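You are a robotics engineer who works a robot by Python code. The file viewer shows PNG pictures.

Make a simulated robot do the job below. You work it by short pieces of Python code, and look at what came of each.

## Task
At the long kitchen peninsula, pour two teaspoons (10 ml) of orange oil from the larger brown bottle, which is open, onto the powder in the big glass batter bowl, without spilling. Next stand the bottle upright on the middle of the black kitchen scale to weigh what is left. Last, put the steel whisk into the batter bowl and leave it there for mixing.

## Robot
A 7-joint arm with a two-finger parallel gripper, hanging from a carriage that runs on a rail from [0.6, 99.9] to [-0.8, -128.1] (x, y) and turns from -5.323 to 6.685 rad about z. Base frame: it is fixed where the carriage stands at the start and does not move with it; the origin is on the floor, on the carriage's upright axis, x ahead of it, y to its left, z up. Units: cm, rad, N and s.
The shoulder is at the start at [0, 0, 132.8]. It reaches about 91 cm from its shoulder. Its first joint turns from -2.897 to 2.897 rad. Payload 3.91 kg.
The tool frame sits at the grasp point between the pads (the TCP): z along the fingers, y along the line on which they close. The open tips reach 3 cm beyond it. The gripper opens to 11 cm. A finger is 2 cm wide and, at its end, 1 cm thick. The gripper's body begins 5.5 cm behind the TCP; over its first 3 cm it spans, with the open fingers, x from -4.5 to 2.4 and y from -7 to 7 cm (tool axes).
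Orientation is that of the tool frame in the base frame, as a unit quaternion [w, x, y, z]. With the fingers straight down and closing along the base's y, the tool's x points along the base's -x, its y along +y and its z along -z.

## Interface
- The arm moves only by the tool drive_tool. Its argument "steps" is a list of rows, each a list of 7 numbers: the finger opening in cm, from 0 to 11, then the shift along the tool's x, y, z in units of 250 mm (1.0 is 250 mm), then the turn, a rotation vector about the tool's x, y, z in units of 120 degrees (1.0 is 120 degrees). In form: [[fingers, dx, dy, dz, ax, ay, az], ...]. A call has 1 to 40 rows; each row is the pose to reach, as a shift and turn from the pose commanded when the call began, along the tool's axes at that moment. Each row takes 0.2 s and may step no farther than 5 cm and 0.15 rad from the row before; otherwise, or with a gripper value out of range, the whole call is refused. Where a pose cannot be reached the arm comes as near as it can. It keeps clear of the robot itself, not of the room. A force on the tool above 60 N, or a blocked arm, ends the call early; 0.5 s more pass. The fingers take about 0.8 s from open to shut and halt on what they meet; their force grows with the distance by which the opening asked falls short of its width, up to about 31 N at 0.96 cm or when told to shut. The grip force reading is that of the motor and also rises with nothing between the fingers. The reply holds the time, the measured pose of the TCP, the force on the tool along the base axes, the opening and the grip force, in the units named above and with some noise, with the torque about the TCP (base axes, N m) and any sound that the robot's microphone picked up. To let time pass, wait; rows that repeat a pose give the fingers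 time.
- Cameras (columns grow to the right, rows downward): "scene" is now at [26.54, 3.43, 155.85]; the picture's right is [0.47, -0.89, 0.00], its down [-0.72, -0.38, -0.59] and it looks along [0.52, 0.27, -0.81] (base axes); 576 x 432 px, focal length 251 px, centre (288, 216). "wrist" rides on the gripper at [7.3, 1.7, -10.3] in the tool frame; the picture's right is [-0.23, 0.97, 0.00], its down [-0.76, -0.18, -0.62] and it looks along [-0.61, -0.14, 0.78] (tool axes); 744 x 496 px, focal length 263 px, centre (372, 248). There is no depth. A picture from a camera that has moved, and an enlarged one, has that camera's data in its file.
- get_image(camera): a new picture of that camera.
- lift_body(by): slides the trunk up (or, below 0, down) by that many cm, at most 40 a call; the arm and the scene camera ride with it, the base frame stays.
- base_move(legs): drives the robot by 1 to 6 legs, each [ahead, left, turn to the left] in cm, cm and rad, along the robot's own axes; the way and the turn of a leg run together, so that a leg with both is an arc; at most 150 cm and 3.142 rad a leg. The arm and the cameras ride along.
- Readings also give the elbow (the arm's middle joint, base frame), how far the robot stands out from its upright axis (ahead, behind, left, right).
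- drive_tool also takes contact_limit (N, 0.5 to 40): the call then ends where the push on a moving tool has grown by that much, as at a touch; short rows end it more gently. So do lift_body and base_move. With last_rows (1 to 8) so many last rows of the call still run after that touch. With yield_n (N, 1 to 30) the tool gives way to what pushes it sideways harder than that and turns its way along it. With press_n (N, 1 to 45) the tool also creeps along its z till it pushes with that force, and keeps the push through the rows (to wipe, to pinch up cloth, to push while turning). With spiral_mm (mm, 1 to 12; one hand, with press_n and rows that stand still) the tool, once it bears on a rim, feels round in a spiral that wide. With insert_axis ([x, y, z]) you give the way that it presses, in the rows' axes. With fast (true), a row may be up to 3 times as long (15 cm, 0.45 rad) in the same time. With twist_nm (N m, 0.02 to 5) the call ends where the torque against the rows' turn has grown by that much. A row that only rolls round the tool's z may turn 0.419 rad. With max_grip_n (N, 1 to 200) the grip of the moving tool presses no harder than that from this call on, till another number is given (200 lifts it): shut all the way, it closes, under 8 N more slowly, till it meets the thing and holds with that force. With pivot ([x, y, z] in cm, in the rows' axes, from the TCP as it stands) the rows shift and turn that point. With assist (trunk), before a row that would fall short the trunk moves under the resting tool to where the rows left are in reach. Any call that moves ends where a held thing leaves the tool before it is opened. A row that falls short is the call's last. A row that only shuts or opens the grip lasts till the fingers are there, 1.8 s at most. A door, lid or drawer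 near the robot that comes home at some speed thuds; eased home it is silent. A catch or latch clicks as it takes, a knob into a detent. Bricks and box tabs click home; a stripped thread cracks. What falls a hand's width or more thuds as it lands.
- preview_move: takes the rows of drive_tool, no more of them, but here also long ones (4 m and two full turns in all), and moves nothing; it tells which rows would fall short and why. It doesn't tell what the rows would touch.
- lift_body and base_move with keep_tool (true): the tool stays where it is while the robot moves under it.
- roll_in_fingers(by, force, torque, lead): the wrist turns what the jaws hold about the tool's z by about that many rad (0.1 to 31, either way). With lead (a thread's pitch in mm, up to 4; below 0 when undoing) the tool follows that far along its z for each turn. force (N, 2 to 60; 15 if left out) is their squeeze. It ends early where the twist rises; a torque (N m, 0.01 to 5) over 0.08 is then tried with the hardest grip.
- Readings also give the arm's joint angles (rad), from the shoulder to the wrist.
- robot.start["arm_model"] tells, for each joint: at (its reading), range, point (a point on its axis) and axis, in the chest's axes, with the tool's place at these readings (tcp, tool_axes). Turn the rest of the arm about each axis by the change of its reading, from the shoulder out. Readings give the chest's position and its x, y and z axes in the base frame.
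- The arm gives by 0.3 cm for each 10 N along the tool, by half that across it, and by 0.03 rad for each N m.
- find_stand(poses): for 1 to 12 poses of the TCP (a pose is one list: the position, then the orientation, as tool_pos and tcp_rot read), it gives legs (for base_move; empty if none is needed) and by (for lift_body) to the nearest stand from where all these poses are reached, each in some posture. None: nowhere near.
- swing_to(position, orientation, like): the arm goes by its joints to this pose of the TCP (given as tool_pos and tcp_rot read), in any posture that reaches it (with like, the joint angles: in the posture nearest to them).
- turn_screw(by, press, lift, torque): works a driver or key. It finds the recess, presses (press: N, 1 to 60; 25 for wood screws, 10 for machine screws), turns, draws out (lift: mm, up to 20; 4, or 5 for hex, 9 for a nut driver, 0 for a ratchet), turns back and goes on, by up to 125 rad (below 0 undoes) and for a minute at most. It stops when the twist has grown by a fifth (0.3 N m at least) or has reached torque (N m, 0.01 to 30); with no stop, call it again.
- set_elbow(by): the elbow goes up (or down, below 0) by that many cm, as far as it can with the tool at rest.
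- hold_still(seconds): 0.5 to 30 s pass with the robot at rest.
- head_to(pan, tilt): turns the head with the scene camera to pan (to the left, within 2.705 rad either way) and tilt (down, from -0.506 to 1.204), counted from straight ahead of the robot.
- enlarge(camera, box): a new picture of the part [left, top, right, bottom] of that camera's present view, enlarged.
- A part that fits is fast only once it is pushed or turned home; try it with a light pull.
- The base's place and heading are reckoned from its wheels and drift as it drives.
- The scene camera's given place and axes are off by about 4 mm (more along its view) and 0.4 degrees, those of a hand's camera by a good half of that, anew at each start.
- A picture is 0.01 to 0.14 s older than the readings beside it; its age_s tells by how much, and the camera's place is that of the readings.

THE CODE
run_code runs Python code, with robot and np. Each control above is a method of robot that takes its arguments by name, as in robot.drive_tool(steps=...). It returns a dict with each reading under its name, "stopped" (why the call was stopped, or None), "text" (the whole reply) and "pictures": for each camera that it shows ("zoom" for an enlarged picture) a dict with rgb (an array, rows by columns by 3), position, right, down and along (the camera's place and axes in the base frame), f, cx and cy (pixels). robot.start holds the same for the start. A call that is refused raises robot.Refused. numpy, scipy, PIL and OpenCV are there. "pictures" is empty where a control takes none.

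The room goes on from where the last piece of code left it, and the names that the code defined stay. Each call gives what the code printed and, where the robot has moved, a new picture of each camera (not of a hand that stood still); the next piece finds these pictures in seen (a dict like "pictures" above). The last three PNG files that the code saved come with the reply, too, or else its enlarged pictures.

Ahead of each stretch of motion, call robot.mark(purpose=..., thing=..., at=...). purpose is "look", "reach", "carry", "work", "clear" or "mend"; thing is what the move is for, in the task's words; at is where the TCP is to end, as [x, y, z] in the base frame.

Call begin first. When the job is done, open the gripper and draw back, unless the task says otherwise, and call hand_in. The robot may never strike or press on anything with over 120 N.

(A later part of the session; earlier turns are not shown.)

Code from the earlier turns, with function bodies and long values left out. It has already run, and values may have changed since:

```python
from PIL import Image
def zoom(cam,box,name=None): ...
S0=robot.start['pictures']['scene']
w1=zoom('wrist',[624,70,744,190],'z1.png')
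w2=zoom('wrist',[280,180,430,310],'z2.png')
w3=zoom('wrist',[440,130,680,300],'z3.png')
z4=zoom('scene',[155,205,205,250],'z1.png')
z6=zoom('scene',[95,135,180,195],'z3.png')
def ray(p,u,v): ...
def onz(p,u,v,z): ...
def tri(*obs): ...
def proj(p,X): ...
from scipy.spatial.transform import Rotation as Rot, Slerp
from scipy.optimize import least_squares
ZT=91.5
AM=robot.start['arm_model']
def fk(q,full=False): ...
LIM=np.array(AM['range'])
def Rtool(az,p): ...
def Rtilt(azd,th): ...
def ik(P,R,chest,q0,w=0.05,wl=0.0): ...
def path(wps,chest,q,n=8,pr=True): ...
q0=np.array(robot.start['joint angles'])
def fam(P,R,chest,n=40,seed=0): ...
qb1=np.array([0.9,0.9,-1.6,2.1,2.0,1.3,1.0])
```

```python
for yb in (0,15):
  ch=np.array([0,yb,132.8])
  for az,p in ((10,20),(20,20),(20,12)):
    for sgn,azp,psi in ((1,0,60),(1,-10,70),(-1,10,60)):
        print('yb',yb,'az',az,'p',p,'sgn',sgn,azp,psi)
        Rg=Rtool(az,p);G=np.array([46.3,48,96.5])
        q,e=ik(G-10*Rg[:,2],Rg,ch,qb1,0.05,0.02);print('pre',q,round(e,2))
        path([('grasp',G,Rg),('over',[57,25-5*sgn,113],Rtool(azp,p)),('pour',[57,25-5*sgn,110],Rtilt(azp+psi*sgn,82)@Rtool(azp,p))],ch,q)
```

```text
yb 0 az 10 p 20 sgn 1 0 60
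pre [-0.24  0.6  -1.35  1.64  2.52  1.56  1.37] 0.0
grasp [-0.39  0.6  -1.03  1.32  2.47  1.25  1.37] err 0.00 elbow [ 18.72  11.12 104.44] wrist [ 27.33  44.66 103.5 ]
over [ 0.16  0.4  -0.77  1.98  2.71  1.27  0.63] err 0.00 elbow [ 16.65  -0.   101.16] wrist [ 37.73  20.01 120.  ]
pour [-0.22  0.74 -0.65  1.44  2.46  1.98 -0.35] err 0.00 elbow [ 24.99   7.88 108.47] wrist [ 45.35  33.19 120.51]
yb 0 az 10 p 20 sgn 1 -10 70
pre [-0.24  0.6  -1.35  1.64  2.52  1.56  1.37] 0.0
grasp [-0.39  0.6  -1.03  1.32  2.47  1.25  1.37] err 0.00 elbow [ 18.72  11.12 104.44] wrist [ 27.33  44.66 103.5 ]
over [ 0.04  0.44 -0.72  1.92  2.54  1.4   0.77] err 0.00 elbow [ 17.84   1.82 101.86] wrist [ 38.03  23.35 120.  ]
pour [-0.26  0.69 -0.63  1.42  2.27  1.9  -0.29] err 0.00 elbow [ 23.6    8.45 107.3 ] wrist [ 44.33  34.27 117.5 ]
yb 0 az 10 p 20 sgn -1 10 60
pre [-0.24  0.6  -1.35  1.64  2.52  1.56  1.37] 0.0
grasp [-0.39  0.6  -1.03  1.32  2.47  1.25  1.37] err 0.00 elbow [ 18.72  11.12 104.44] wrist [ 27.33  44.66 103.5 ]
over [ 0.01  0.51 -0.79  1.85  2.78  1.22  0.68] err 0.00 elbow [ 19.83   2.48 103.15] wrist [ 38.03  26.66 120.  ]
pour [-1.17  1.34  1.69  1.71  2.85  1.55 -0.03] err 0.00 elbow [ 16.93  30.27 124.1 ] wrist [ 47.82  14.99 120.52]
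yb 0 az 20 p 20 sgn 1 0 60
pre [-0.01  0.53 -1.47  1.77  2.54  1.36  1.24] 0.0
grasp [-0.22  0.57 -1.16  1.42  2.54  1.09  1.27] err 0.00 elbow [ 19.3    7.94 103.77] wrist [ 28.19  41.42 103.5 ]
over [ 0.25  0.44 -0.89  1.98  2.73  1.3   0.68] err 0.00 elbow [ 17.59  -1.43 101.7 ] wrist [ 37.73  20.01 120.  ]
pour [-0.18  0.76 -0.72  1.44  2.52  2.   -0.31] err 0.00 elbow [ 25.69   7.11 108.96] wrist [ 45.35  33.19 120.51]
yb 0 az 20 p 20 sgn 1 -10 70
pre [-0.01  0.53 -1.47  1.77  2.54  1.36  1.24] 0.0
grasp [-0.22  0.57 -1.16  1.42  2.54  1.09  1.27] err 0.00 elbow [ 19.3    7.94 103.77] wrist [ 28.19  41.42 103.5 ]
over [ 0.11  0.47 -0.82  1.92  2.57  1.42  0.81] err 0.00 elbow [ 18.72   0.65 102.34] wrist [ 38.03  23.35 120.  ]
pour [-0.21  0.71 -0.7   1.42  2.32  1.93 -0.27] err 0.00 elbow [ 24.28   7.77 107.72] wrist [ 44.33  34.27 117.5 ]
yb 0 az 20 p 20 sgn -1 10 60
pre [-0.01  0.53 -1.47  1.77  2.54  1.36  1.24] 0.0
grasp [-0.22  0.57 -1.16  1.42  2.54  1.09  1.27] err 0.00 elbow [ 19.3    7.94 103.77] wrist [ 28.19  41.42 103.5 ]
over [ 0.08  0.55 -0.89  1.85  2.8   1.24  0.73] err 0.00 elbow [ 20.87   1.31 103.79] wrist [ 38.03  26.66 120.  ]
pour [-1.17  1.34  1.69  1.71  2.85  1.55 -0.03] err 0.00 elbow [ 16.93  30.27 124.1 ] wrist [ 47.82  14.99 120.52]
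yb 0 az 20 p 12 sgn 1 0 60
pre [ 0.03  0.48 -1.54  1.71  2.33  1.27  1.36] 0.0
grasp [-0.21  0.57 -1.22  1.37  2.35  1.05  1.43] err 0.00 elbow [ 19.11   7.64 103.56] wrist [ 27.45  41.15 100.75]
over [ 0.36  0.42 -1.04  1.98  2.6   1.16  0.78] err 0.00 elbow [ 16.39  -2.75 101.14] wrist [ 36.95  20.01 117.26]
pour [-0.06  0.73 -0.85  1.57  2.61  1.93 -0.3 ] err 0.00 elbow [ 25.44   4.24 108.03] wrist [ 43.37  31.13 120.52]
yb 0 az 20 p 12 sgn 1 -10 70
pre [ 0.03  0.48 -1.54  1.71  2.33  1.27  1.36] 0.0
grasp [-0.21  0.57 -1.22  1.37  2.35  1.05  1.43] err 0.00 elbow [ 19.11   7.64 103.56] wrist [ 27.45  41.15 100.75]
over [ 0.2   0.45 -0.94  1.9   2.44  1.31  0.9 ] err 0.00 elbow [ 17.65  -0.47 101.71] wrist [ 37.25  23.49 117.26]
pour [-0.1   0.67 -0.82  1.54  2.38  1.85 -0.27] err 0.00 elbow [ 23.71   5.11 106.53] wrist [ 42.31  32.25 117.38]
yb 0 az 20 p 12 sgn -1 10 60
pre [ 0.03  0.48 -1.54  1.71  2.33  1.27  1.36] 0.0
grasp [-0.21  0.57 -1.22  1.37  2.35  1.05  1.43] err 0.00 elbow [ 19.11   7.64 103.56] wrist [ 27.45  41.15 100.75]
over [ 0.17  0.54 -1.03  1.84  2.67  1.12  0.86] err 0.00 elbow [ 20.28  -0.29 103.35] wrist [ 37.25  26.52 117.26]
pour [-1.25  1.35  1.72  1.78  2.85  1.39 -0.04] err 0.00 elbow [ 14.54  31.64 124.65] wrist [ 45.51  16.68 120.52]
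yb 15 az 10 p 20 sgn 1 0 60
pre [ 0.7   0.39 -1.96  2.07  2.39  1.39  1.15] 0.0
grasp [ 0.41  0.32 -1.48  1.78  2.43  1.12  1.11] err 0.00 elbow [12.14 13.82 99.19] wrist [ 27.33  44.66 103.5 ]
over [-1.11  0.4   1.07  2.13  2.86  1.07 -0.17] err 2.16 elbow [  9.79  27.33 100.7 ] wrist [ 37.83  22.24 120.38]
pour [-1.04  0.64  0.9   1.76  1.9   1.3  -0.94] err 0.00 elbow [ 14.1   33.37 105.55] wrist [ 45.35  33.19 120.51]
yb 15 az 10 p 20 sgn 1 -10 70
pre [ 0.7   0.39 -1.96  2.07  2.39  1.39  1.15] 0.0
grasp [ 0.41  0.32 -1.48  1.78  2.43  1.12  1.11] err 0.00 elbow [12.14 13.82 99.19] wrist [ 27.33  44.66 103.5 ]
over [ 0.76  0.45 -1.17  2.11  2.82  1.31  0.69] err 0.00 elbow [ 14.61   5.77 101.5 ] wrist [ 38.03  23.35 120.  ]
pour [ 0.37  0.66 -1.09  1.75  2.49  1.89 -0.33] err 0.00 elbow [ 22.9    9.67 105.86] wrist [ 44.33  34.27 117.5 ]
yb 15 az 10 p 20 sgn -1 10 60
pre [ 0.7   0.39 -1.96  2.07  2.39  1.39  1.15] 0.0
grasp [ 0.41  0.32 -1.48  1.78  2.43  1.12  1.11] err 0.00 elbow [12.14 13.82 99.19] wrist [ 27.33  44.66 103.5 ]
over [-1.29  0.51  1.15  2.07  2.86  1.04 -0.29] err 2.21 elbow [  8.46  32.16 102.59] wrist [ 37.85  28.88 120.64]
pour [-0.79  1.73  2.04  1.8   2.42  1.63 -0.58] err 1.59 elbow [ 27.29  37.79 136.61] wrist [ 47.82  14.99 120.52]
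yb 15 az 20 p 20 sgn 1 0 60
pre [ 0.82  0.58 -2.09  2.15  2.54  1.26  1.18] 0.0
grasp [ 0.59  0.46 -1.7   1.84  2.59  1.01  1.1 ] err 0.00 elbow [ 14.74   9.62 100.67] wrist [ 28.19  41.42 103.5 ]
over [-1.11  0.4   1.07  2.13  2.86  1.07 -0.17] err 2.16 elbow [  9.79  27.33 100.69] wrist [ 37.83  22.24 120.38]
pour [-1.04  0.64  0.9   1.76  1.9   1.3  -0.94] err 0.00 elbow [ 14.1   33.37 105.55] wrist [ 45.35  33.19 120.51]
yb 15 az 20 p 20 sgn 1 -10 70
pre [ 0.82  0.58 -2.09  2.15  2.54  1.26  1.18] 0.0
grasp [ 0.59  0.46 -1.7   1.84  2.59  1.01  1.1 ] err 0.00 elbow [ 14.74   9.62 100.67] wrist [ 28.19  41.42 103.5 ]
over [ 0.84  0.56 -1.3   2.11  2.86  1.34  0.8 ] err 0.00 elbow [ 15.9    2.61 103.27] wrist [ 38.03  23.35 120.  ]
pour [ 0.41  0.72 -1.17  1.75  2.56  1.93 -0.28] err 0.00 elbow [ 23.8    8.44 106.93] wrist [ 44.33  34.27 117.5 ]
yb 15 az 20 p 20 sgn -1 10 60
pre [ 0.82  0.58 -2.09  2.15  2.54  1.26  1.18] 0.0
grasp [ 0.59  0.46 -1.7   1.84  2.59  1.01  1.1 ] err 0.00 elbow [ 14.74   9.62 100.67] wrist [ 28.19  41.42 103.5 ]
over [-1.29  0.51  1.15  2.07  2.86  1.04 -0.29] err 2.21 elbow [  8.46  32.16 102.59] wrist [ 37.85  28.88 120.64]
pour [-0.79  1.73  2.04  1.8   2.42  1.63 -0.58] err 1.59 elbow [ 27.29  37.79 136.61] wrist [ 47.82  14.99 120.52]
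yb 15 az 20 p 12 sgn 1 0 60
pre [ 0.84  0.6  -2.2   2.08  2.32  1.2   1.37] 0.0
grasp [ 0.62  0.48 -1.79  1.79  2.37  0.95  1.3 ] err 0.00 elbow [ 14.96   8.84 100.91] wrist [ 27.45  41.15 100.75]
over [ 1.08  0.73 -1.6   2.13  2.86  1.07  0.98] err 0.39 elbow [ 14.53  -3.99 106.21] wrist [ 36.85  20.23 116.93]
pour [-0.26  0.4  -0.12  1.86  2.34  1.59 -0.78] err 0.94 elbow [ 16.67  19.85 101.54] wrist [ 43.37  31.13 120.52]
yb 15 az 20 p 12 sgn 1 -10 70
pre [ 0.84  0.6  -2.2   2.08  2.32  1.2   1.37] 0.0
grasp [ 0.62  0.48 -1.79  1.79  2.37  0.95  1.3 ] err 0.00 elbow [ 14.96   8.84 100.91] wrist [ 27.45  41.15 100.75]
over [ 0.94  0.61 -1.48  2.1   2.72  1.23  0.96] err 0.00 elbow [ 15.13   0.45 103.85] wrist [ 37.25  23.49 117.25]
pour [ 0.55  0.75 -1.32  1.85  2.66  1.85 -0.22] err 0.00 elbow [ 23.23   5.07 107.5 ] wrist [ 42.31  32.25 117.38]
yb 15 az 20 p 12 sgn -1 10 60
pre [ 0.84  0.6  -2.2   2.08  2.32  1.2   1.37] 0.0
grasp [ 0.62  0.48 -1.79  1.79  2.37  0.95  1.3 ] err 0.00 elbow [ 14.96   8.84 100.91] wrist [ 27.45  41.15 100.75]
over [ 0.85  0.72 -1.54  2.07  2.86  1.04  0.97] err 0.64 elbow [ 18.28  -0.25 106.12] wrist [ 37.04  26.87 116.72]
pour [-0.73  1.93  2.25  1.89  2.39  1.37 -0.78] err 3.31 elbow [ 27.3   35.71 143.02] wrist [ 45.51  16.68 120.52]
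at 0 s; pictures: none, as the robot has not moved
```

```python
ch=np.array([0,0,132.8])
def quat(R):
    x,y,z,w=Rot.from_matrix(R).as_quat();return [float(w),float(x),float(y),float(z)]
def Rq(q): return Rot.from_quat([q[1],q[2],q[3],q[0]]).as_matrix()
Rg=Rtool(15,15);G=np.array([46.3,48,97])
pre=G-13*Rg[:,2]+[0,0,2]
for seed in ([0,0.5,-1.5,1.7,2.4,1.3,1.3],[-0.4,0.45,-1.0,1.7,2.3,1.5,1.3]):
    qp,e=ik(pre,Rg,ch,seed,0.05,0.02);print(pre,qp,e)
    for t in np.linspace(0,1,11):
        q=q0+(qp-q0)*t;P,R,pts=fk(q,True)
        print(round(t,1),'tcp',P+ch,'z',R[:,2],'cam',P+ch+R@[7.3,1.7,-10.3],'wrist',pts[5]+ch,'elb',pts[3]+ch)
```

```text
[ 34.17  44.75 102.36] [-0.11  0.47 -1.42  1.8   2.36  1.48  1.25] 4.746748115525587e-05
0.0 tcp [ 32.56  -0.99 130.29] z [-0. -0. -1.] cam [ 25.27   0.73 140.6 ] wrist [ 32.59  -0.96 150.79] elb [ 20.45 -29.26 134.92]
0.1 tcp [ 33.93   9.74 129.32] z [-0.07  0.42 -0.91] cam [ 27.32   6.38 139.68] wrist [ 35.44   1.19 147.89] elb [ 23.77 -26.64 130.87]
0.2 tcp [ 34.33  19.5  131.14] z [-0.17  0.74 -0.65] cam [ 28.88  11.99 139.87] wrist [ 37.83   4.28 144.42] elb [ 26.45 -23.31 126.84]
0.3 tcp [ 34.94  27.31 134.47] z [-0.22  0.93 -0.29] cam [ 30.42  17.07 140.56] wrist [ 39.49   8.24 140.46] elb [ 28.32 -19.44 122.89]
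0.4 tcp [ 36.58  33.06 137.58] z [-0.17  0.98  0.07] cam [ 32.25  21.56 140.92] wrist [ 40.14  12.93 136.09] elb [ 29.29 -15.22 119.06]
0.5 tcp [ 39.36  37.24 138.75] z [-0.01  0.93  0.36] cam [ 34.29  25.63 140.12] wrist [ 39.55  18.1  131.41] elb [ 29.29 -10.87 115.41]
0.6 tcp [ 42.52  40.51 136.79] z [0.24 0.83 0.5 ] cam [ 36.09  29.54 137.56] wrist [ 37.55  23.46 126.54] elb [ 28.32  -6.59 111.99]
0.7 tcp [ 44.72  43.24 131.29] z [0.52 0.71 0.47] cam [ 36.88  33.36 133.03] wrist [ 34.04  28.67 121.61] elb [ 26.41  -2.62 108.84]
0.8 tcp [ 44.55  45.3  122.77] z [0.76 0.58 0.29] cam [ 35.88  36.88 126.78] wrist [ 29.04  33.34 116.73] elb [ 23.65   0.85 106.  ]
0.9 tcp [ 41.07  46.06 112.54] z [0.9  0.44 0.02] cam [ 32.56  39.62 119.5 ] wrist [ 22.63  37.11 112.04] elb [ 20.18   3.63 103.5 ]
1.0 tcp [ 34.17  44.75 102.36] z [ 0.93  0.25 -0.26] cam [ 26.83  41.02 112.08] wrist [ 15.04  39.63 107.66] elb [ 16.16   5.58 101.4 ]
[ 34.17  44.75 102.36] [-0.29  0.28 -1.09  1.8   2.22  1.32  1.12] 7.974540654100675e-05
0.0 tcp [ 32.56  -0.99 130.29] z [-0. -0. -1.] cam [ 25.27   0.73 140.6 ] wrist [ 32.59  -0.96 150.79] elb [ 20.45 -29.26 134.92]
0.1 tcp [ 34.03   9.97 129.98] z [-0.06  0.43 -0.9 ] cam [ 27.2    6.29 140.08] wrist [ 35.2    1.13 148.44] elb [ 24.16 -26.24 130.29]
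0.2 tcp [ 34.31  19.78 132.59] z [-0.16  0.76 -0.63] cam [ 28.61  11.74 140.66] wrist [ 37.52   4.13 145.43] elb [ 27.01 -22.33 125.7 ]
0.3 tcp [ 34.66  27.34 136.73] z [-0.22  0.94 -0.25] cam [ 29.94  16.61 141.71] wrist [ 39.25   8.03 141.83] elb [ 28.78 -17.78 121.23]
0.4 tcp [ 36.1   32.62 140.57] z [-0.19  0.97  0.14] cam [ 31.58  20.85 142.41] wrist [ 40.05  12.71 137.69] elb [ 29.35 -12.9  116.95]
0.5 tcp [ 38.87  36.27 142.27] z [-0.04  0.89  0.45] cam [ 33.53  24.71 141.9 ] wrist [ 39.64  17.95 133.1 ] elb [ 28.65  -7.99 112.95]
0.6 tcp [ 42.28  39.21 140.49] z [0.22 0.77 0.6 ] cam [ 35.39  28.53 139.52] wrist [ 37.8   23.44 128.18] elb [ 26.72  -3.4  109.28]
0.7 tcp [ 44.85  41.96 134.73] z [0.51 0.64 0.57] cam [ 36.39  32.45 134.99] wrist [ 34.37  28.79 123.03] elb [ 23.68   0.58 106.01]
0.8 tcp [ 44.98  44.39 125.47] z [0.76 0.53 0.37] cam [ 35.65  36.25 128.46] wrist [ 29.35  33.57 117.8 ] elb [ 19.71   3.68 103.19]
0.9 tcp [ 41.49  45.69 114.04] z [0.91 0.41 0.07] cam [ 32.52  39.37 120.52] wrist [ 22.83  37.32 112.63] elb [ 15.08   5.67 100.88]
1.0 tcp [ 34.17  44.75 102.36] z [ 0.93  0.25 -0.26] cam [ 26.83  41.02 112.08] wrist [ 15.04  39.63 107.66] elb [10.08  6.43 99.1 ]
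at 0 s; pictures: none, as the robot has not moved
```

```python
qp,e=ik(pre,Rg,ch,[0,0.5,-1.5,1.7,2.4,1.3,1.3],0.05,0.02)
robot.mark(purpose='reach',thing='larger brown bottle of orange oil',at=[float(v) for v in pre])
r=robot.swing_to(position=[float(v) for v in pre],orientation=quat(Rg),like=[float(v) for v in qp])
print(r['text'])
```

```text
clock: 4.3
tool_pos: [34.03, 44.73, 102.36]
tcp_rot: [-0.08, 0.787, 0.103, 0.603]
force: [0.7, 1.0, 0.0]
torque: [-0.01, 0.0, 0.0]
width: 10.99
grasp_force: 0.0
joint angles: [-0.154, 0.393, -1.314, 1.805, 2.304, 1.417, 1.199]
elbow: [13.78, 5.68, 100.3]
trunk travel left (down, up): [-25.0, 33.0]
robot x, y, heading: [0.18, -0.15, 0.004]
stands out: [38.9, 9.4, 51.9, 9.4]
chest position: [0.04, 0.04, 132.79]
chest axes: [[1.0, 0.0, -0.0001], [0.0, 1.0, 0.0001], [0.0001, -0.0001, 1.0]]
head pan, tilt: [0.483, 0.944]
at 4 s; pictures: scene, wrist
```

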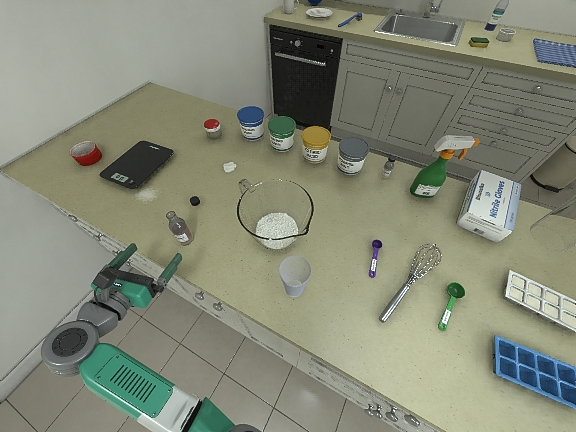

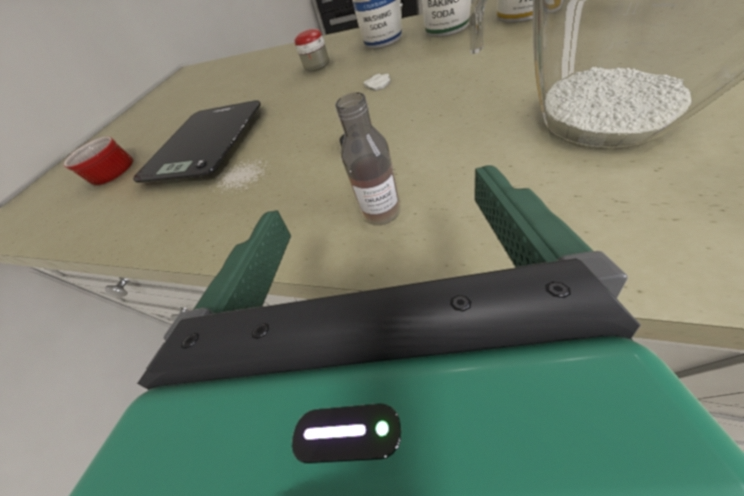

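```python
S1=seen['scene'];W1=seen['wrist']
a1=zoom('wrist',[290,85,440,230],'z1.png')
a2=zoom('wrist',[125,90,275,195],'z2.png')
a3=zoom('wrist',[464,0,744,170],'z3.png')
```

```text
{'position': array([ 26.81,  41.02, 112.06]), 'right': array([ 0.19, -0.96, -0.22]), 'down': array([-0.82, -0.03, -0.57]), 'along': array([ 0.54,  0.29, -0.79]), 'f': 898.7, 'cx': 395.9, 'cy': 557.6, 'age_s': 0.054} (496, 744, 3)
{'position': array([ 26.81,  41.02, 112.06]), 'right': array([ 0.19, -0.96, -0.22]), 'down': array([-0.82, -0.03, -0.57]), 'along': array([ 0.54,  0.29, -0.79]), 'f': 1241.1, 'cx': 1184.5, 'cy': 746.4, 'age_s': 0.054} (496, 744, 3)
{'position': array([ 26.81,  41.02, 112.06]), 'right': array([ 0.19, -0.96, -0.22]), 'down': array([-0.82, -0.03, -0.57]), 'along': array([ 0.54,  0.29, -0.79]), 'f': 698.1, 'cx': -244.5, 'cy': 659.0, 'age_s': 0.054} (496, 744, 3)
at 4 s; pictures: z1.png, z2.png, z3.png
```

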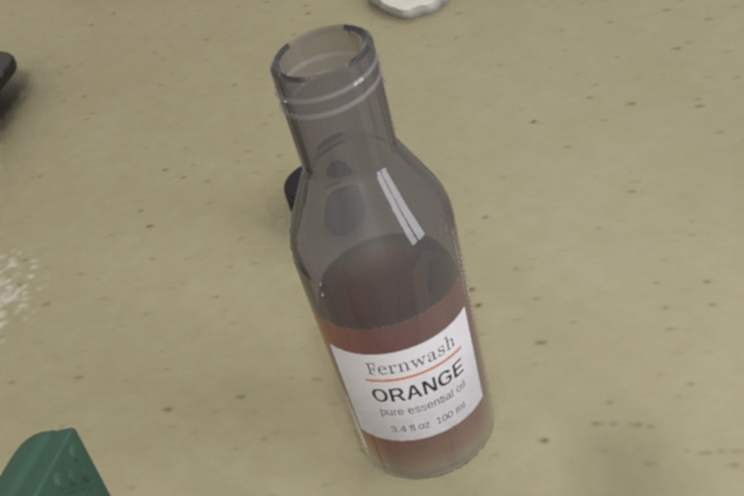

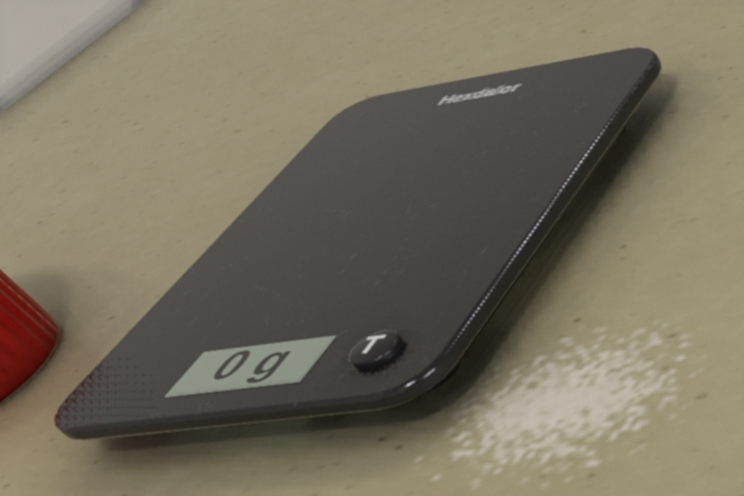

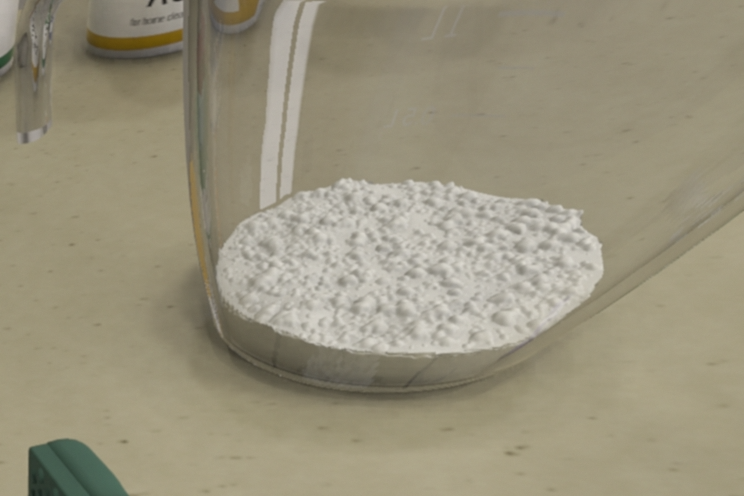

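```python
b1=zoom('scene',[355,235,475,330],'z1.png')
b2=zoom('scene',[225,172,325,255],'z2.png')
b3=zoom('scene',[90,235,200,320],'z3.png')
```

```text
{'position': array([ 26.53,   3.44, 155.88]), 'right': array([ 0.47, -0.89, -0.  ]), 'down': array([-0.72, -0.38, -0.59]), 'along': array([ 0.52,  0.27, -0.81]), 'f': 1142.1, 'cx': -289.5, 'cy': -86.4, 'age_s': 0.029} (432, 576, 3)
{'position': array([ 26.53,   3.44, 155.88]), 'right': array([ 0.47, -0.89, -0.  ]), 'down': array([-0.72, -0.38, -0.59]), 'along': array([ 0.52,  0.27, -0.81]), 'f': 1307.2, 'cx': 355.7, 'cy': 229.0, 'age_s': 0.029} (432, 576, 3)
{'position': array([ 26.53,   3.44, 155.88]), 'right': array([ 0.47, -0.89, -0.  ]), 'down': array([-0.72, -0.38, -0.59]), 'along': array([ 0.52,  0.27, -0.81]), 'f': 1276.4, 'cx': 1014.8, 'cy': -96.6, 'age_s': 0.029} (432, 576, 3)
at 4 s; pictures: z1.png, z2.png, z3.png
```

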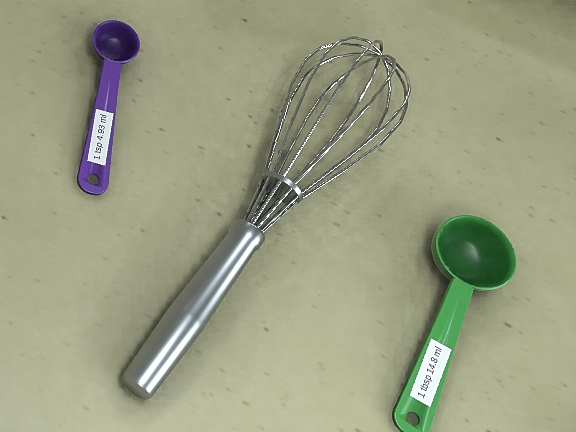

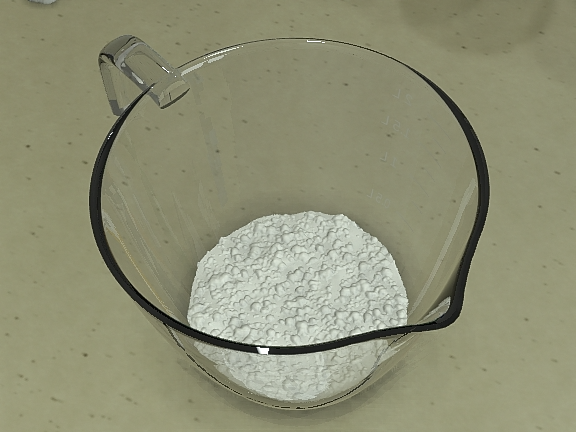

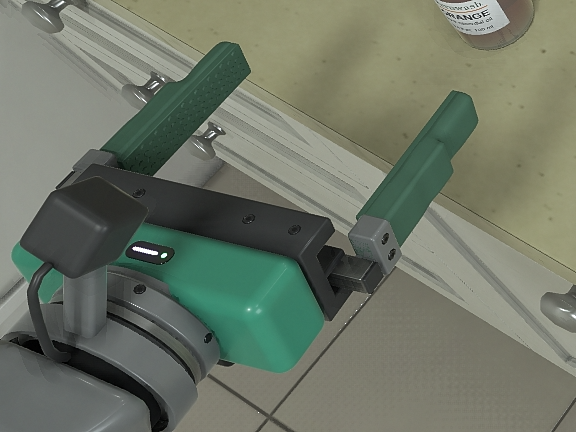

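```python
print('lab tr',tri((z4,333,270),(a1,466,307)))
print('lab br',tri((z4,370,333),(a1,484,396)))
print('mouth',tri((z4,198,93),(a1,323,54)))
print('speck',tri((z4,433,385),(a1,544,440)),tri((z4,497,163),(a1,472,289)),tri((z4,492,190),(a1,478,305)))
print('T',tri((z6,247,328),(a2,374,345)))
for s,w in [((139,269),(203,352)),((230,302),(337,335)),((197,335),(300,383)),((106,299),(164,397)),((403,99),(480,95))]: print('disp',tri((z6,*s),(a2,*w)))
Pt=np.array(r['tool_pos']);Rt=Rq(r['tcp_rot'])
for y in (-5.5,5.5):
    for x in (1,-1):
        X=Pt+Rt@[x,y,3];print(y,x,proj(b3,X),proj(W1,X))
f1=zoom('wrist',[240,195,310,265],'z1.png')
f2=zoom('wrist',[455,155,525,225],'z2.png')
f3=zoom('scene',[115,238,190,285],'z3.png')
```

```text
lab tr (array([46.25, 46.6 , 95.96]), [0.05, 0.05])
lab br (array([46.17, 46.55, 92.56]), [0.08, 0.08])
mouth (array([ 46.64,  48.77, 102.91]), [0.1, 0.1])
speck (array([46.26, 44.95, 90.49]), [0.05, 0.05]) (array([53.67, 48.4 , 90.69]), [0.02, 0.02]) (array([52.83, 48.02, 90.56]), [0.09, 0.09])
T (array([54.74, 79.02, 93.08]), [0.1, 0.1])
disp (array([55.14, 87.25, 93.09]), [0.05, 0.05])
disp (array([55.7 , 81.47, 92.93]), [0.13, 0.13])
disp (array([53.27, 81.24, 92.88]), [0.19, 0.19])
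disp (array([52.84, 87.11, 93.02]), [0.1, 0.1])
disp (array([71.65, 85.31, 93.04]), [0.1, 0.1])
-5.5 1 [223.91  47.92] [274.9  210.95]
-5.5 -1 [237.61  76.68] [289.39 238.14]
5.5 1 [435.45  93.74] [470.75 168.89]
5.5 -1 [445.06 122.21] [470.69 202.36]
{'position': array([ 26.81,  41.02, 112.06]), 'right': array([ 0.19, -0.96, -0.22]), 'down': array([-0.82, -0.03, -0.57]), 'along': array([ 0.54,  0.29, -0.79]), 'f': 1861.7, 'cx': 1059.3, 'cy': 375.5, 'age_s': 0.054} (496, 744, 3)
{'position': array([ 26.81,  41.02, 112.06]), 'right': array([ 0.19, -0.96, -0.22]), 'down': array([-0.82, -0.03, -0.57]), 'along': array([ 0.54,  0.29, -0.79]), 'f': 1861.7, 'cx': -464.1, 'cy': 659.0, 'age_s': 0.054} (496, 744, 3)
{'position': array([ 26.53,   3.44, 155.88]), 'right': array([ 0.47, -0.89, -0.  ]), 'down': array([-0.72, -0.38, -0.59]), 'along': array([ 0.52,  0.27, -0.81]), 'f': 1928.8, 'cx': 1328.6, 'cy': -133.4, 'age_s': 0.029} (432, 576, 3)
at 4 s; pictures: z1.png, z2.png, z3.png
```

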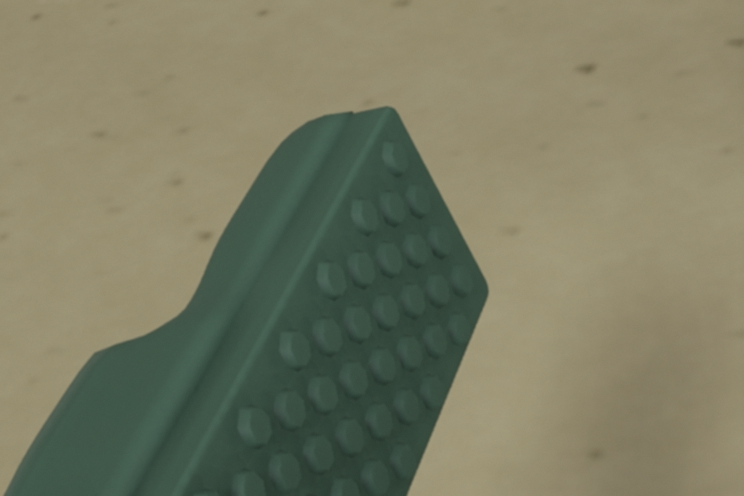

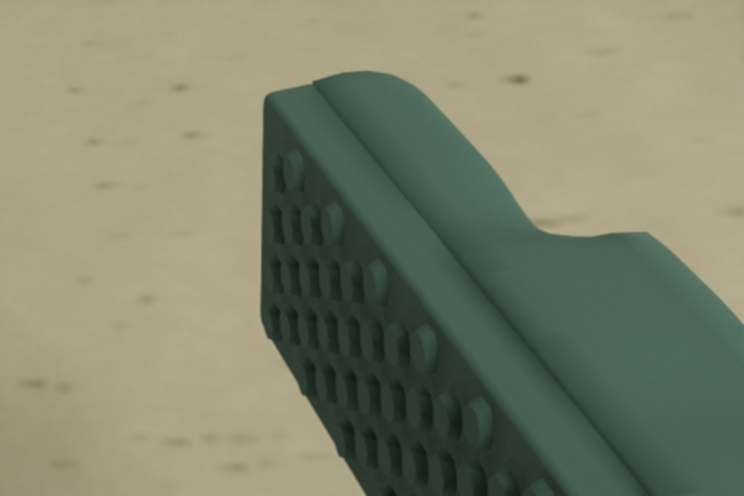

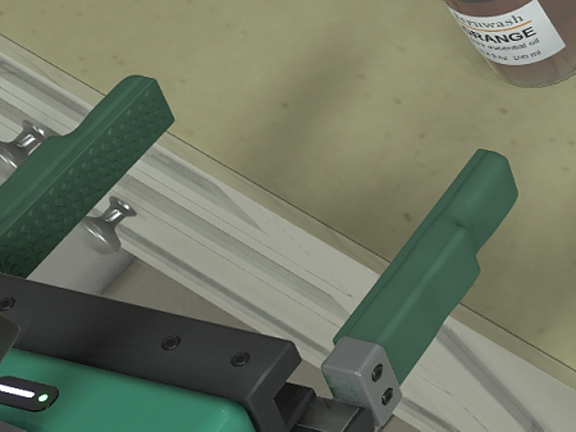

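```python
def corr(p,x):
    Rc=np.stack([p['right'],p['down'],p['along']],1).astype(float)
    U,_,Vt=np.linalg.svd(Rc);Rc=U@Vt
    R2=Rc@Rot.from_rotvec(x[3:6]).as_matrix()
    q=dict(p);q['position']=np.array(p['position'])+Rc@x[:3];q['right'],q['down'],q['along']=R2[:,0],R2[:,1],R2[:,2]
    return q
known=[('w',f1,(394,104),(1,-5.5,3)),('w',f1,(490,291),(-1,-5.5,3)),('w',f2,(264,94),(1,5.5,3)),('w',f2,(261,322),(-1,5.5,3)),
       ('s',f3,(155,78),(1,-5.5,3)),('s',f3,(175,120),(-1,-5.5,3)),('s',f3,(478,149),(1,5.5,3))]
tracks=[[('s',z4,333,270),('w',a1,466,307),('w',w1,552,187)],
[('s',z4,370,333),('w',a1,484,396),('w',w1,470,166)],
[('s',z4,198,93),('w',a1,323,54)],
[('s',z4,433,385),('w',a1,544,440),('w',w1,379,167)],
[('s',z4,497,163),('w',a1,472,289),('w',w1,396,324)],
[('s',z4,492,190),('w',a1,478,305),('w',w1,394,307)],
[('s',z6,247,328),('w',a2,374,345)],
[('s',z6,139,269),('w',a2,203,352)],[('s',z6,230,302),('w',a2,337,335)],[('s',z6,197,335),('w',a2,300,383)],[('s',z6,106,299),('w',a2,164,397)],[('s',z6,403,99),('w',a2,480,95)],
[('s',b1,93,179),('w',w2,505,205)],[('s',b1,413,419),('w',w2,182,193)]]
def BA(tracks,known):
    X0=[tri(*[o[1:] for o in t])[0] for t in tracks]
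    def f(x):
        c={'s':x[:6],'w':x[6:12]};res=[x[:3]/[0.35,0.35,0.6],x[3:6]/0.006,x[6:9]/[0.2,0.2,0.3],x[9:12]/0.004]
        for k,p,uv,Xt in known:
            res.append((proj(corr(p,c[k]),Pt+Rt@Xt)-uv)/p['f']/(0.004 if k=='w' else 0.0015))
        for i,t in enumerate(tracks):
            X=x[12+3*i:15+3*i]
            for k,p,u,v in t: res.append((proj(corr(p,c[k]),X)-[u,v])/p['f']/(0.003 if k=='w' else 0.001))
        return np.concatenate(res)
    s=least_squares(f,np.r_[np.zeros(12),np.ravel(X0)])
    return s
s=BA(tracks,known)
CS,CW=s.x[:6],s.x[6:12]
print(CS[:3],np.degrees(CS[3:]),CW[:3],np.degrees(CW[3:]));print(s.x[12:].reshape(-1,3));print(s.fun)
```

```text
[-0.59  0.11 -0.07] [-0.06 -0.04  0.02] [-0.11  0.03 -0.01] [-0.23 -0.21 -0.1 ]
[[ 45.59  46.69  96.4 ]
 [ 45.51  46.63  93.07]
 [ 46.04  48.86 103.15]
 [ 45.61  45.06  91.01]
 [ 52.98  48.53  91.06]
 [ 52.13  48.13  90.98]
 [ 54.2   79.12  93.24]
 [ 54.65  87.49  93.16]
 [ 55.17  81.56  93.08]
 [ 52.75  81.28  93.05]
 [ 52.35  87.29  93.12]
 [ 71.08  85.5   93.11]
 [ 61.09  -3.71  90.68]
 [ 55.76 -22.7   90.81]]
[-1.69  0.32 -0.11 -0.17 -0.12  0.05 -0.57  0.16 -0.03 -1.   -0.91 -0.45
 -0.09 -0.43  0.62  0.36 -0.45 -0.96 -0.38  0.41  0.21  0.49  0.31  0.99
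 -0.97 -0.22 -0.16 -0.04 -0.01 -0.08 -0.23 -0.08 -0.34 -0.67  0.51  0.41
 -0.18 -0.21  0.17  0.17 -0.2  -0.09 -0.06 -0.49  0.37  0.45  0.1  -0.1
  0.22  0.37 -0.21 -0.03  0.33  0.41 -0.36 -0.29  0.41  0.33 -0.1   0.23
  0.26  0.06 -0.38  0.04  0.59  0.03 -0.85  0.24 -0.02 -0.    0.03 -0.
 -0.52 -0.08  0.74 -0.14  0.18  0.   -0.26  0.09  0.03  0.01 -0.05  0.
  0.11  0.01  0.28 -0.13 -0.01 -0.01 -0.03  0.  ]
at 4 s; pictures: none, as the robot has not moved
```

```python
import cv2
def zc(cam,box,name=None):
    p=robot.enlarge(camera=cam,box=box)['pictures']['zoom']
    p=corr(p,CS if cam=='scene' else CW)
    if name: Image.fromarray(p['rgb']).save(name)
    return p
def enh(rgb,lo=2,hi=98):
    a=rgb.astype(float);l,h=np.percentile(a,[lo,hi]);return np.clip((a-l)/(h-l)*255,0,255).astype(np.uint8)
c1=zc('wrist',[320,88,404,144]);c2=zc('wrist',[325,135,415,195]);c3=zc('wrist',[332,172,422,232])
for i,c in enumerate((c1,c2,c3)): Image.fromarray(enh(c['rgb'])).save(f'z{i+1}.png');print(c['f'])
```

```text
2327.1
2171.9
2171.9
at 4 s; pictures: z1.png, z2.png, z3.png
```

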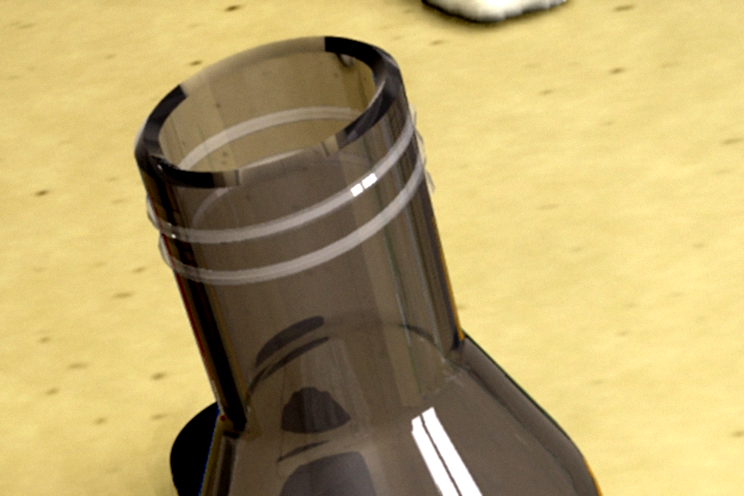

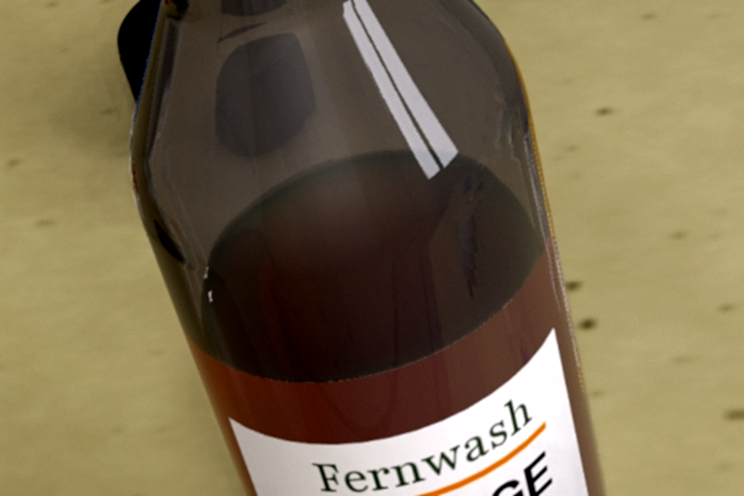

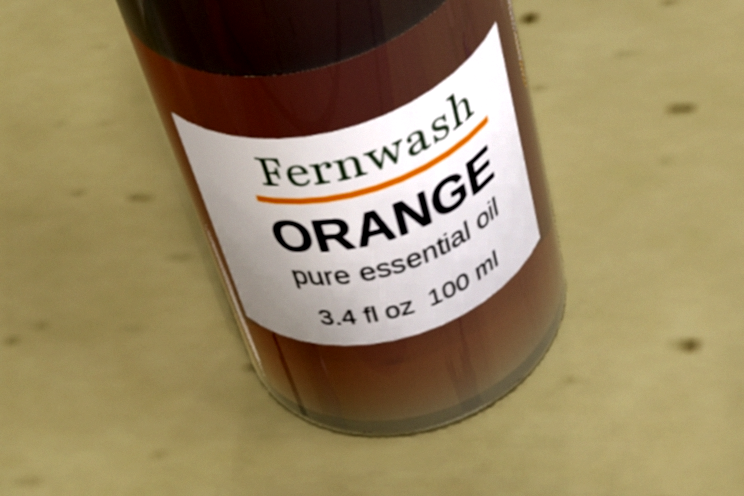

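```python
d1=zc('scene',[160,206,196,233]);d2=zc('scene',[163,220,199,247])
for i,c in enumerate((d1,d2)): Image.fromarray(cv2.resize(enh(c['rgb']),None,fx=1.5,fy=1.5,interpolation=cv2.INTER_CUBIC)).save(f'z{i+1}.png');print(c['f'])
def circfit(obs,x0,fix={}):
    names=['x','y','z','r'];free=[i for i,n in enumerate(names) if n not in fix]
    def full(v):
        x=np.array(x0,float)
        for n,val in fix.items(): x[names.index(n)]=val
        x[free]=v;return x
    def f(v):
        x=full(v);return np.array([np.linalg.norm(onz(p,u,w,x[2])[:2]-x[:2])-x[3] for p,pts in obs for u,w in pts])
    s=least_squares(f,np.array(x0,float)[free]);return full(s.x),np.abs(s.fun).max()
mo=[(136,152),(150,115),(180,85),(250,50),(325,36),(370,45),(398,68),(150,172),(190,187),(240,185),(330,157),(380,120)]
mi=[(159,140),(168,113),(188,94),(260,62),(328,52),(360,60),(375,85),(362,113),(320,143),(240,169),(190,171),(166,158)]
for z in (103.0,103.15,103.3):
    print(circfit([(c1,mo)],[46,48.8,z,1.2],{'z':z}),circfit([(c1,mi)],[46,48.8,z,1],{'z':z}))
lq=[(201,315),(208,262),(250,208),(310,168),(370,151),(420,150),(480,165),(520,205),(545,250),(510,300),(450,343),(390,370),(320,381),(270,378),(220,360)]
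for z in (96.8,97,97.2): print(circfit([(c2,lq)],[46,48.8,z,2],{'z':z}))
```

```text
4018.4
4018.4
(array([ 46.42,  49.04, 103.  ,   1.21]), np.float64(0.03717104045375885)) (array([ 46.42,  49.06, 103.  ,   0.97]), np.float64(0.031683613271007105))
(array([ 46.09,  48.9 , 103.15,   1.19]), np.float64(0.03655654834670807)) (array([ 46.09,  48.93, 103.15,   0.96]), np.float64(0.031159842780295155))
(array([ 45.77,  48.77, 103.3 ,   1.17]), np.float64(0.035942055052179844)) (array([ 45.77,  48.79, 103.3 ,   0.94]), np.float64(0.030636064135695085))
(array([46.43, 49.04, 96.8 ,  2.02]), np.float64(0.11776129555124326))
(array([46.17, 48.94, 97.  ,  1.99]), np.float64(0.11621924920000093))
(array([45.91, 48.84, 97.2 ,  1.97]), np.float64(0.11467725623165737))
at 4 s; pictures: z1.png, z2.png
```

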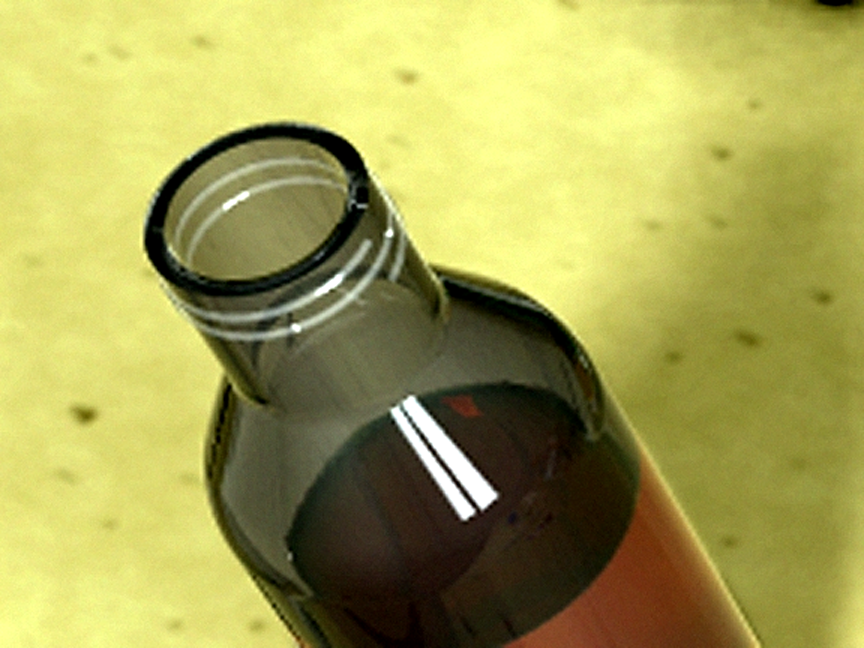

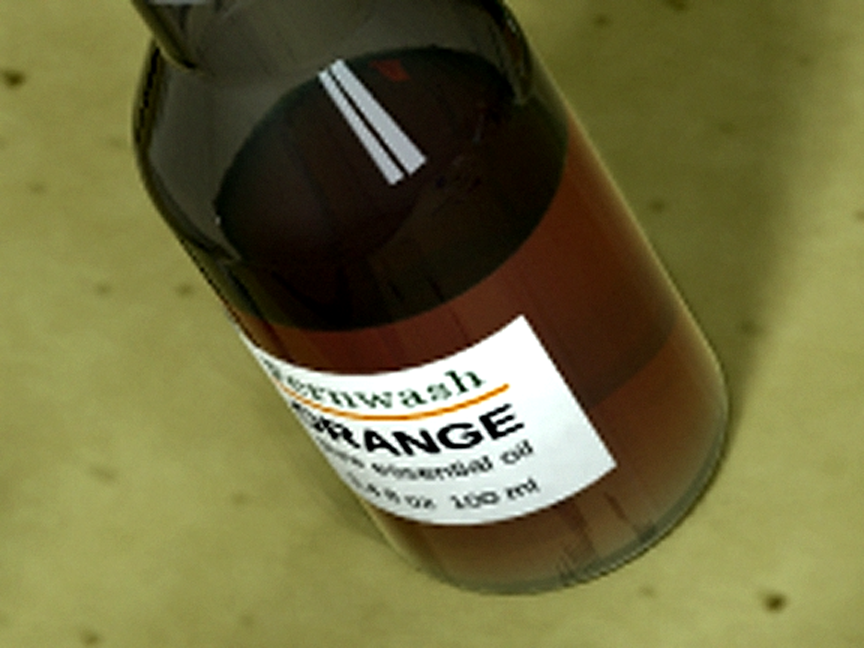

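```python
sc=lambda L:[(u/1.5,v/1.5) for u,v in L]
mo2=sc([(145,235),(170,180),(225,137),(285,122),(340,137),(367,175),(355,228),(300,280),(235,297),(180,285),(153,262)])
mi2=sc([(165,228),(185,185),(230,152),(285,137),(330,150),(349,185),(337,225),(290,266),(232,281),(188,269)])
print(circfit([(c1,mo),(d1,mo2)],[46,48.8,103,1.2]),circfit([(c1,mi),(d1,mi2)],[46,48.8,103,1.2]))
lq2=sc([(217,205),(250,130),(310,78),(400,47),(480,57),(545,95),(568,140),(548,215),(490,277),(420,316),(340,331),(270,320)])
print('liq',circfit([(c2,lq),(d2,lq2)],[46,48.8,97,2]))
sil={'neck':[(c1,222,415),(c1,180,290),(c1,463,335),(c1,440,240),(d1,200/1.5,335/1.5),(d1,420/1.5,245/1.5)],
'sh':[(c1,212,450),(c1,203,490),(c1,500,365),(c1,560,425),(c1,598,490),(c2,130,160),(c2,135,200),(c2,520,75),(d1,207/1.5,470/1.5),(d1,500/1.5,283/1.5),(d1,565/1.5,325/1.5),(d1,215/1.5,410/1.5)],
'body':[(c2,160,270),(c2,190,345),(c2,250,495),(c2,540,160),(c2,565,290),(c2,603,495),(c3,118,0),(c3,200,220),(c3,510,0),(c3,555,230),(d2,200/1.5,270/1.5),(d2,340/1.5,480/1.5),(d2,575/1.5,110/1.5),(d2,700/1.5,325/1.5)]}
def rdist(p,u,v,c):
    o,d=ray(p,u,v);n=np.array([-d[1],d[0]]);n/=np.linalg.norm(n);t=-((o[:2]-c)@d[:2])/(d[:2]@d[:2]);return (o[:2]-c)@n,o[2]+t*d[2]
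s2=least_squares(lambda x:[abs(rdist(*o,x[:2])[0])-x[2] for o in sil['body']],[46,48.8,2.2]);print('body',s2.x,s2.fun)
BC=s2.x[:2]
print([np.round(rdist(*o,BC),2) for o in sil['neck']])
bot=[(260,380),(330,430),(390,436),(480,412),(545,355),(566,300)];bot2=sc([(430,572),(530,595),(620,572),(700,500),(728,420)])
print('bot',circfit([(c3,bot),(d2,bot2)],[46,48.8,91,2]),circfit([(c3,bot),(d2,bot2)],[46,48.8,91,2],{'x':BC[0],'y':BC[1]}))
lt=[(172,113),(230,136),(290,138),(370,120),(450,75),(497,20)];lb=[(247,317),(300,341),(360,345),(440,326),(500,285),(541,238)]
print('label',circfit([(c3,lt)],[46,48.8,96,2],{'x':BC[0],'y':BC[1]}),circfit([(c3,lb)],[46,48.8,93,2],{'x':BC[0],'y':BC[1]}))
import matplotlib;matplotlib.use('Agg');import matplotlib.pyplot as plt
fig,ax=plt.subplots(figsize=(6,9))
for k in sil:
    for p,u,v in sil[k]:
        zs=np.linspace(97,104,200);ax.plot([np.linalg.norm(onz(p,u,v,z)[:2]-BC) for z in zs],zs-91,lw=.6)
ax.set_xlim(0,3.5);ax.grid();ax.set_aspect('equal');fig.savefig('z1.png',dpi=100)
```

```text
(array([ 46.03,  48.88, 103.18,   1.17]), np.float64(0.04601895391314015)) (array([ 46.04,  48.89, 103.17,   0.95]), np.float64(0.043568064281096275))
liq (array([46.02, 48.83, 97.11,  1.98]), np.float64(0.16183998136208388))
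body [46.05 48.9   2.16] [ 0.01 -0.01 -0.05 -0.   -0.01 -0.04 -0.02 -0.01 -0.01 -0.01  0.01  0.08
  0.04  0.03]
[array([  1.17, 100.77]), array([  1.17, 101.99]), array([ -1.17, 100.8 ]), array([ -1.17, 101.7 ]), array([  1.19, 101.86]), array([ -1.21, 101.47])]
bot (array([46.06, 48.88, 91.16,  2.15]), np.float64(0.10229317917578618)) (array([46.05, 48.9 , 91.16,  2.16]), np.float64(0.11125920323458871))
label (array([46.05, 48.9 , 96.41,  2.22]), np.float64(0.012959956770778547)) (array([46.05, 48.9 , 93.05,  2.22]), np.float64(0.042261542464878676))
Traceback (most recent call last):
  File "code17", line 20, in <module>
    import matplotlib;matplotlib.use('Agg');import matplotlib.pyplot as plt
    ^^^^^^^^^^^^^^^^^
ModuleNotFoundError: No module named 'matplotlib'
at 4 s; pictures: none, as the robot has not moved
```

```python
zs=np.arange(98,101.3,0.2)
for p,u,v in sil['sh']:
    print(('c1' if p is c1 else 'c2' if p is c2 else 'd1'),np.array([np.linalg.norm(onz(p,u,v,z)[:2]-BC) for z in zs]))
print(zs-91)
# highlight streak marks the straight cone of the shoulder
def hit_r(p,u,v,rr):
    o,d=ray(p,u,v);a=d[:2]@d[:2];b=2*(o[:2]-BC)@d[:2];c=(o[:2]-BC)@(o[:2]-BC)-rr*rr;t=(-b-np.sqrt(b*b-4*a*c))/(2*a);return o+t*d
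print('streak top',hit_r(c1,422,412,1.18),hit_r(d1,402/1.5,400/1.5,1.18))
for rr in (2.1,2.18):print('streak bottom',hit_r(c2,444,165,rr),hit_r(d1,482/1.5,508/1.5,rr))
b2c=corr(b2,CS);w3c=corr(w3,CW);a3c=corr(a3,CW)
rim_s=[(90,200),(105,140),(200,58),(285,38),(380,53),(450,100),(483,160),(110,272),(160,322),(220,346),(290,354)]
rim_w=[(330,213),(380,194),(440,184),(490,190),(535,215),(555,255)]
print('rim',circfit([(b2c,rim_s),(w3c,rim_w)],[60,25,105,9]))
pw_s=[(188,305),(200,260),(245,222),(305,211),(360,226),(395,265),(408,310),(370,375),(300,400),(235,380)]
pw_w=[(217,270),(235,230),(290,198),(400,182),(520,200),(590,235),(603,270),(560,320),(480,351),(380,353),(290,336),(235,308)]
pf=circfit([(b2c,pw_s),(a3c,pw_w)],[60,25,93,5]);print('powder',pf)
print('rim on axis',circfit([(b2c,rim_s)],[60,25,105,9],{'x':pf[0][0],'y':pf[0][1]}))
print('bowl bottom',circfit([(a3c,[(225,345),(270,373),(340,390),(410,392),(480,380)])],[60,25,91,5],{'x':pf[0][0],'y':pf[0][1]}))
```

```text
c1 [4.66 4.31 3.98 3.64 3.31 2.99 2.68 2.37 2.09 1.83 1.62 1.46 1.37 1.38
 1.47 1.64 1.87]
c1 [4.05 3.73 3.42 3.11 2.82 2.54 2.27 2.04 1.83 1.68 1.59 1.57 1.63 1.75
 1.93 2.16 2.41]
c1 [4.56 4.23 3.89 3.56 3.24 2.93 2.62 2.33 2.07 1.83 1.63 1.5  1.44 1.48
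 1.59 1.77 1.99]
c1 [3.42 3.15 2.88 2.64 2.42 2.22 2.06 1.94 1.88 1.88 1.94 2.05 2.2  2.39
 2.62 2.86 3.12]
c1 [2.59 2.42 2.28 2.18 2.12 2.11 2.14 2.22 2.34 2.49 2.67 2.88 3.1  3.34
 3.59 3.85 4.12]
c2 [2.93 2.71 2.51 2.34 2.21 2.11 2.07 2.07 2.12 2.22 2.36 2.54 2.74 2.96
 3.2  3.45 3.72]
c2 [2.52 2.38 2.26 2.19 2.16 2.17 2.23 2.33 2.47 2.63 2.83 3.04 3.26 3.5
 3.75 4.01 4.28]
c2 [2.54 2.38 2.26 2.17 2.13 2.14 2.18 2.28 2.41 2.57 2.76 2.97 3.19 3.43
 3.68 3.95 4.21]
d1 [2.55 2.44 2.33 2.24 2.15 2.08 2.01 1.97 1.93 1.91 1.91 1.93 1.96 2.
 2.06 2.13 2.22]
d1 [2.69 2.56 2.43 2.31 2.19 2.09 2.   1.91 1.84 1.79 1.75 1.73 1.73 1.74
 1.78 1.83 1.89]
d1 [2.34 2.27 2.21 2.16 2.13 2.1  2.1  2.1  2.12 2.16 2.21 2.27 2.34 2.42
 2.51 2.61 2.72]
d1 [2.83 2.68 2.53 2.39 2.25 2.12 2.   1.89 1.78 1.69 1.62 1.56 1.52 1.5
 1.5  1.52 1.56]
[ 7.   7.2  7.4  7.6  7.8  8.   8.2  8.4  8.6  8.8  9.   9.2  9.4  9.6
  9.8 10.  10.2]
streak top [ 45.33  47.96 100.74] [ 45.75  47.76 100.65]
streak bottom [44.74 47.25 99.21] [45.46 46.88 99.47]
streak bottom [44.65 47.22 99.27] [45.43 46.81 99.57]
rim (array([ 60.11,  25.53, 104.37,   9.88]), np.float64(0.14370103083192554))
powder (array([60.17, 25.6 , 93.29,  6.29]), np.float64(0.3093712798067516))
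rim on axis (array([ 60.17,  25.6 , 104.24,   9.94]), np.float64(0.07763369736814418))
bowl bottom (array([60.17, 25.6 , 91.26,  5.83]), np.float64(0.06466709317172459))
at 4 s; pictures: none, as the robot has not moved
```

```python
H=12.17;RI=1.96;RN=0.95;HB=0.3
hs=np.linspace(HB,H,600);dh=hs[1]-hs[0]
rin=np.interp(hs,[0,7.9,9.72,H],[RI,RI,RN,RN])
def vol(th,head=0.0):
    t=np.radians(th);lev=H*np.cos(t)-RN*np.sin(t)+head   # height of surface over base centre
    s=np.clip((lev-hs*np.cos(t))/np.sin(t)/rin,-1,1)
    return float(np.sum(rin**2*(np.arccos(-s)+s*np.sqrt(1-s*s)))*dh)
V0=np.pi*RI**2*(6.11-HB);print('V0',V0)
for th in range(68,90,1): print(th,np.array([vol(th,h) for h in (0,0.1,0.2,0.3)]))
```

```text
V0 70.11939298395748
68 [ 98.31 100.04 101.68 103.23]
69 [ 96.93  98.78 100.54 102.2 ]
70 [ 95.4   97.37  99.26 101.04]
71 [93.68 95.8  97.82 99.74]
72 [91.75 94.02 96.2  98.27]
73 [89.57 92.02 94.37 96.6 ]
74 [87.1  89.74 92.28 94.7 ]
75 [84.27 87.14 89.9  92.52]
76 [81.02 84.14 87.14 90.01]
77 [77.3  80.67 83.95 87.08]
78 [73.27 76.78 80.25 83.65]
79 [69.03 72.64 76.24 79.8 ]
80 [64.64 68.33 72.02 75.69]
81 [60.16 63.88 67.64 71.39]
82 [55.61 59.36 63.15 66.96]
83 [51.03 54.78 58.59 62.43]
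84 [46.45 50.18 53.99 57.84]
85 [41.89 45.58 49.37 53.22]
86 [37.38 41.02 44.77 48.6 ]
87 [32.95 36.51 40.21 44.  ]
88 [28.63 32.09 35.71 39.44]
89 [24.43 27.78 31.3  34.96]
at 4 s; pictures: none, as the robot has not moved
```

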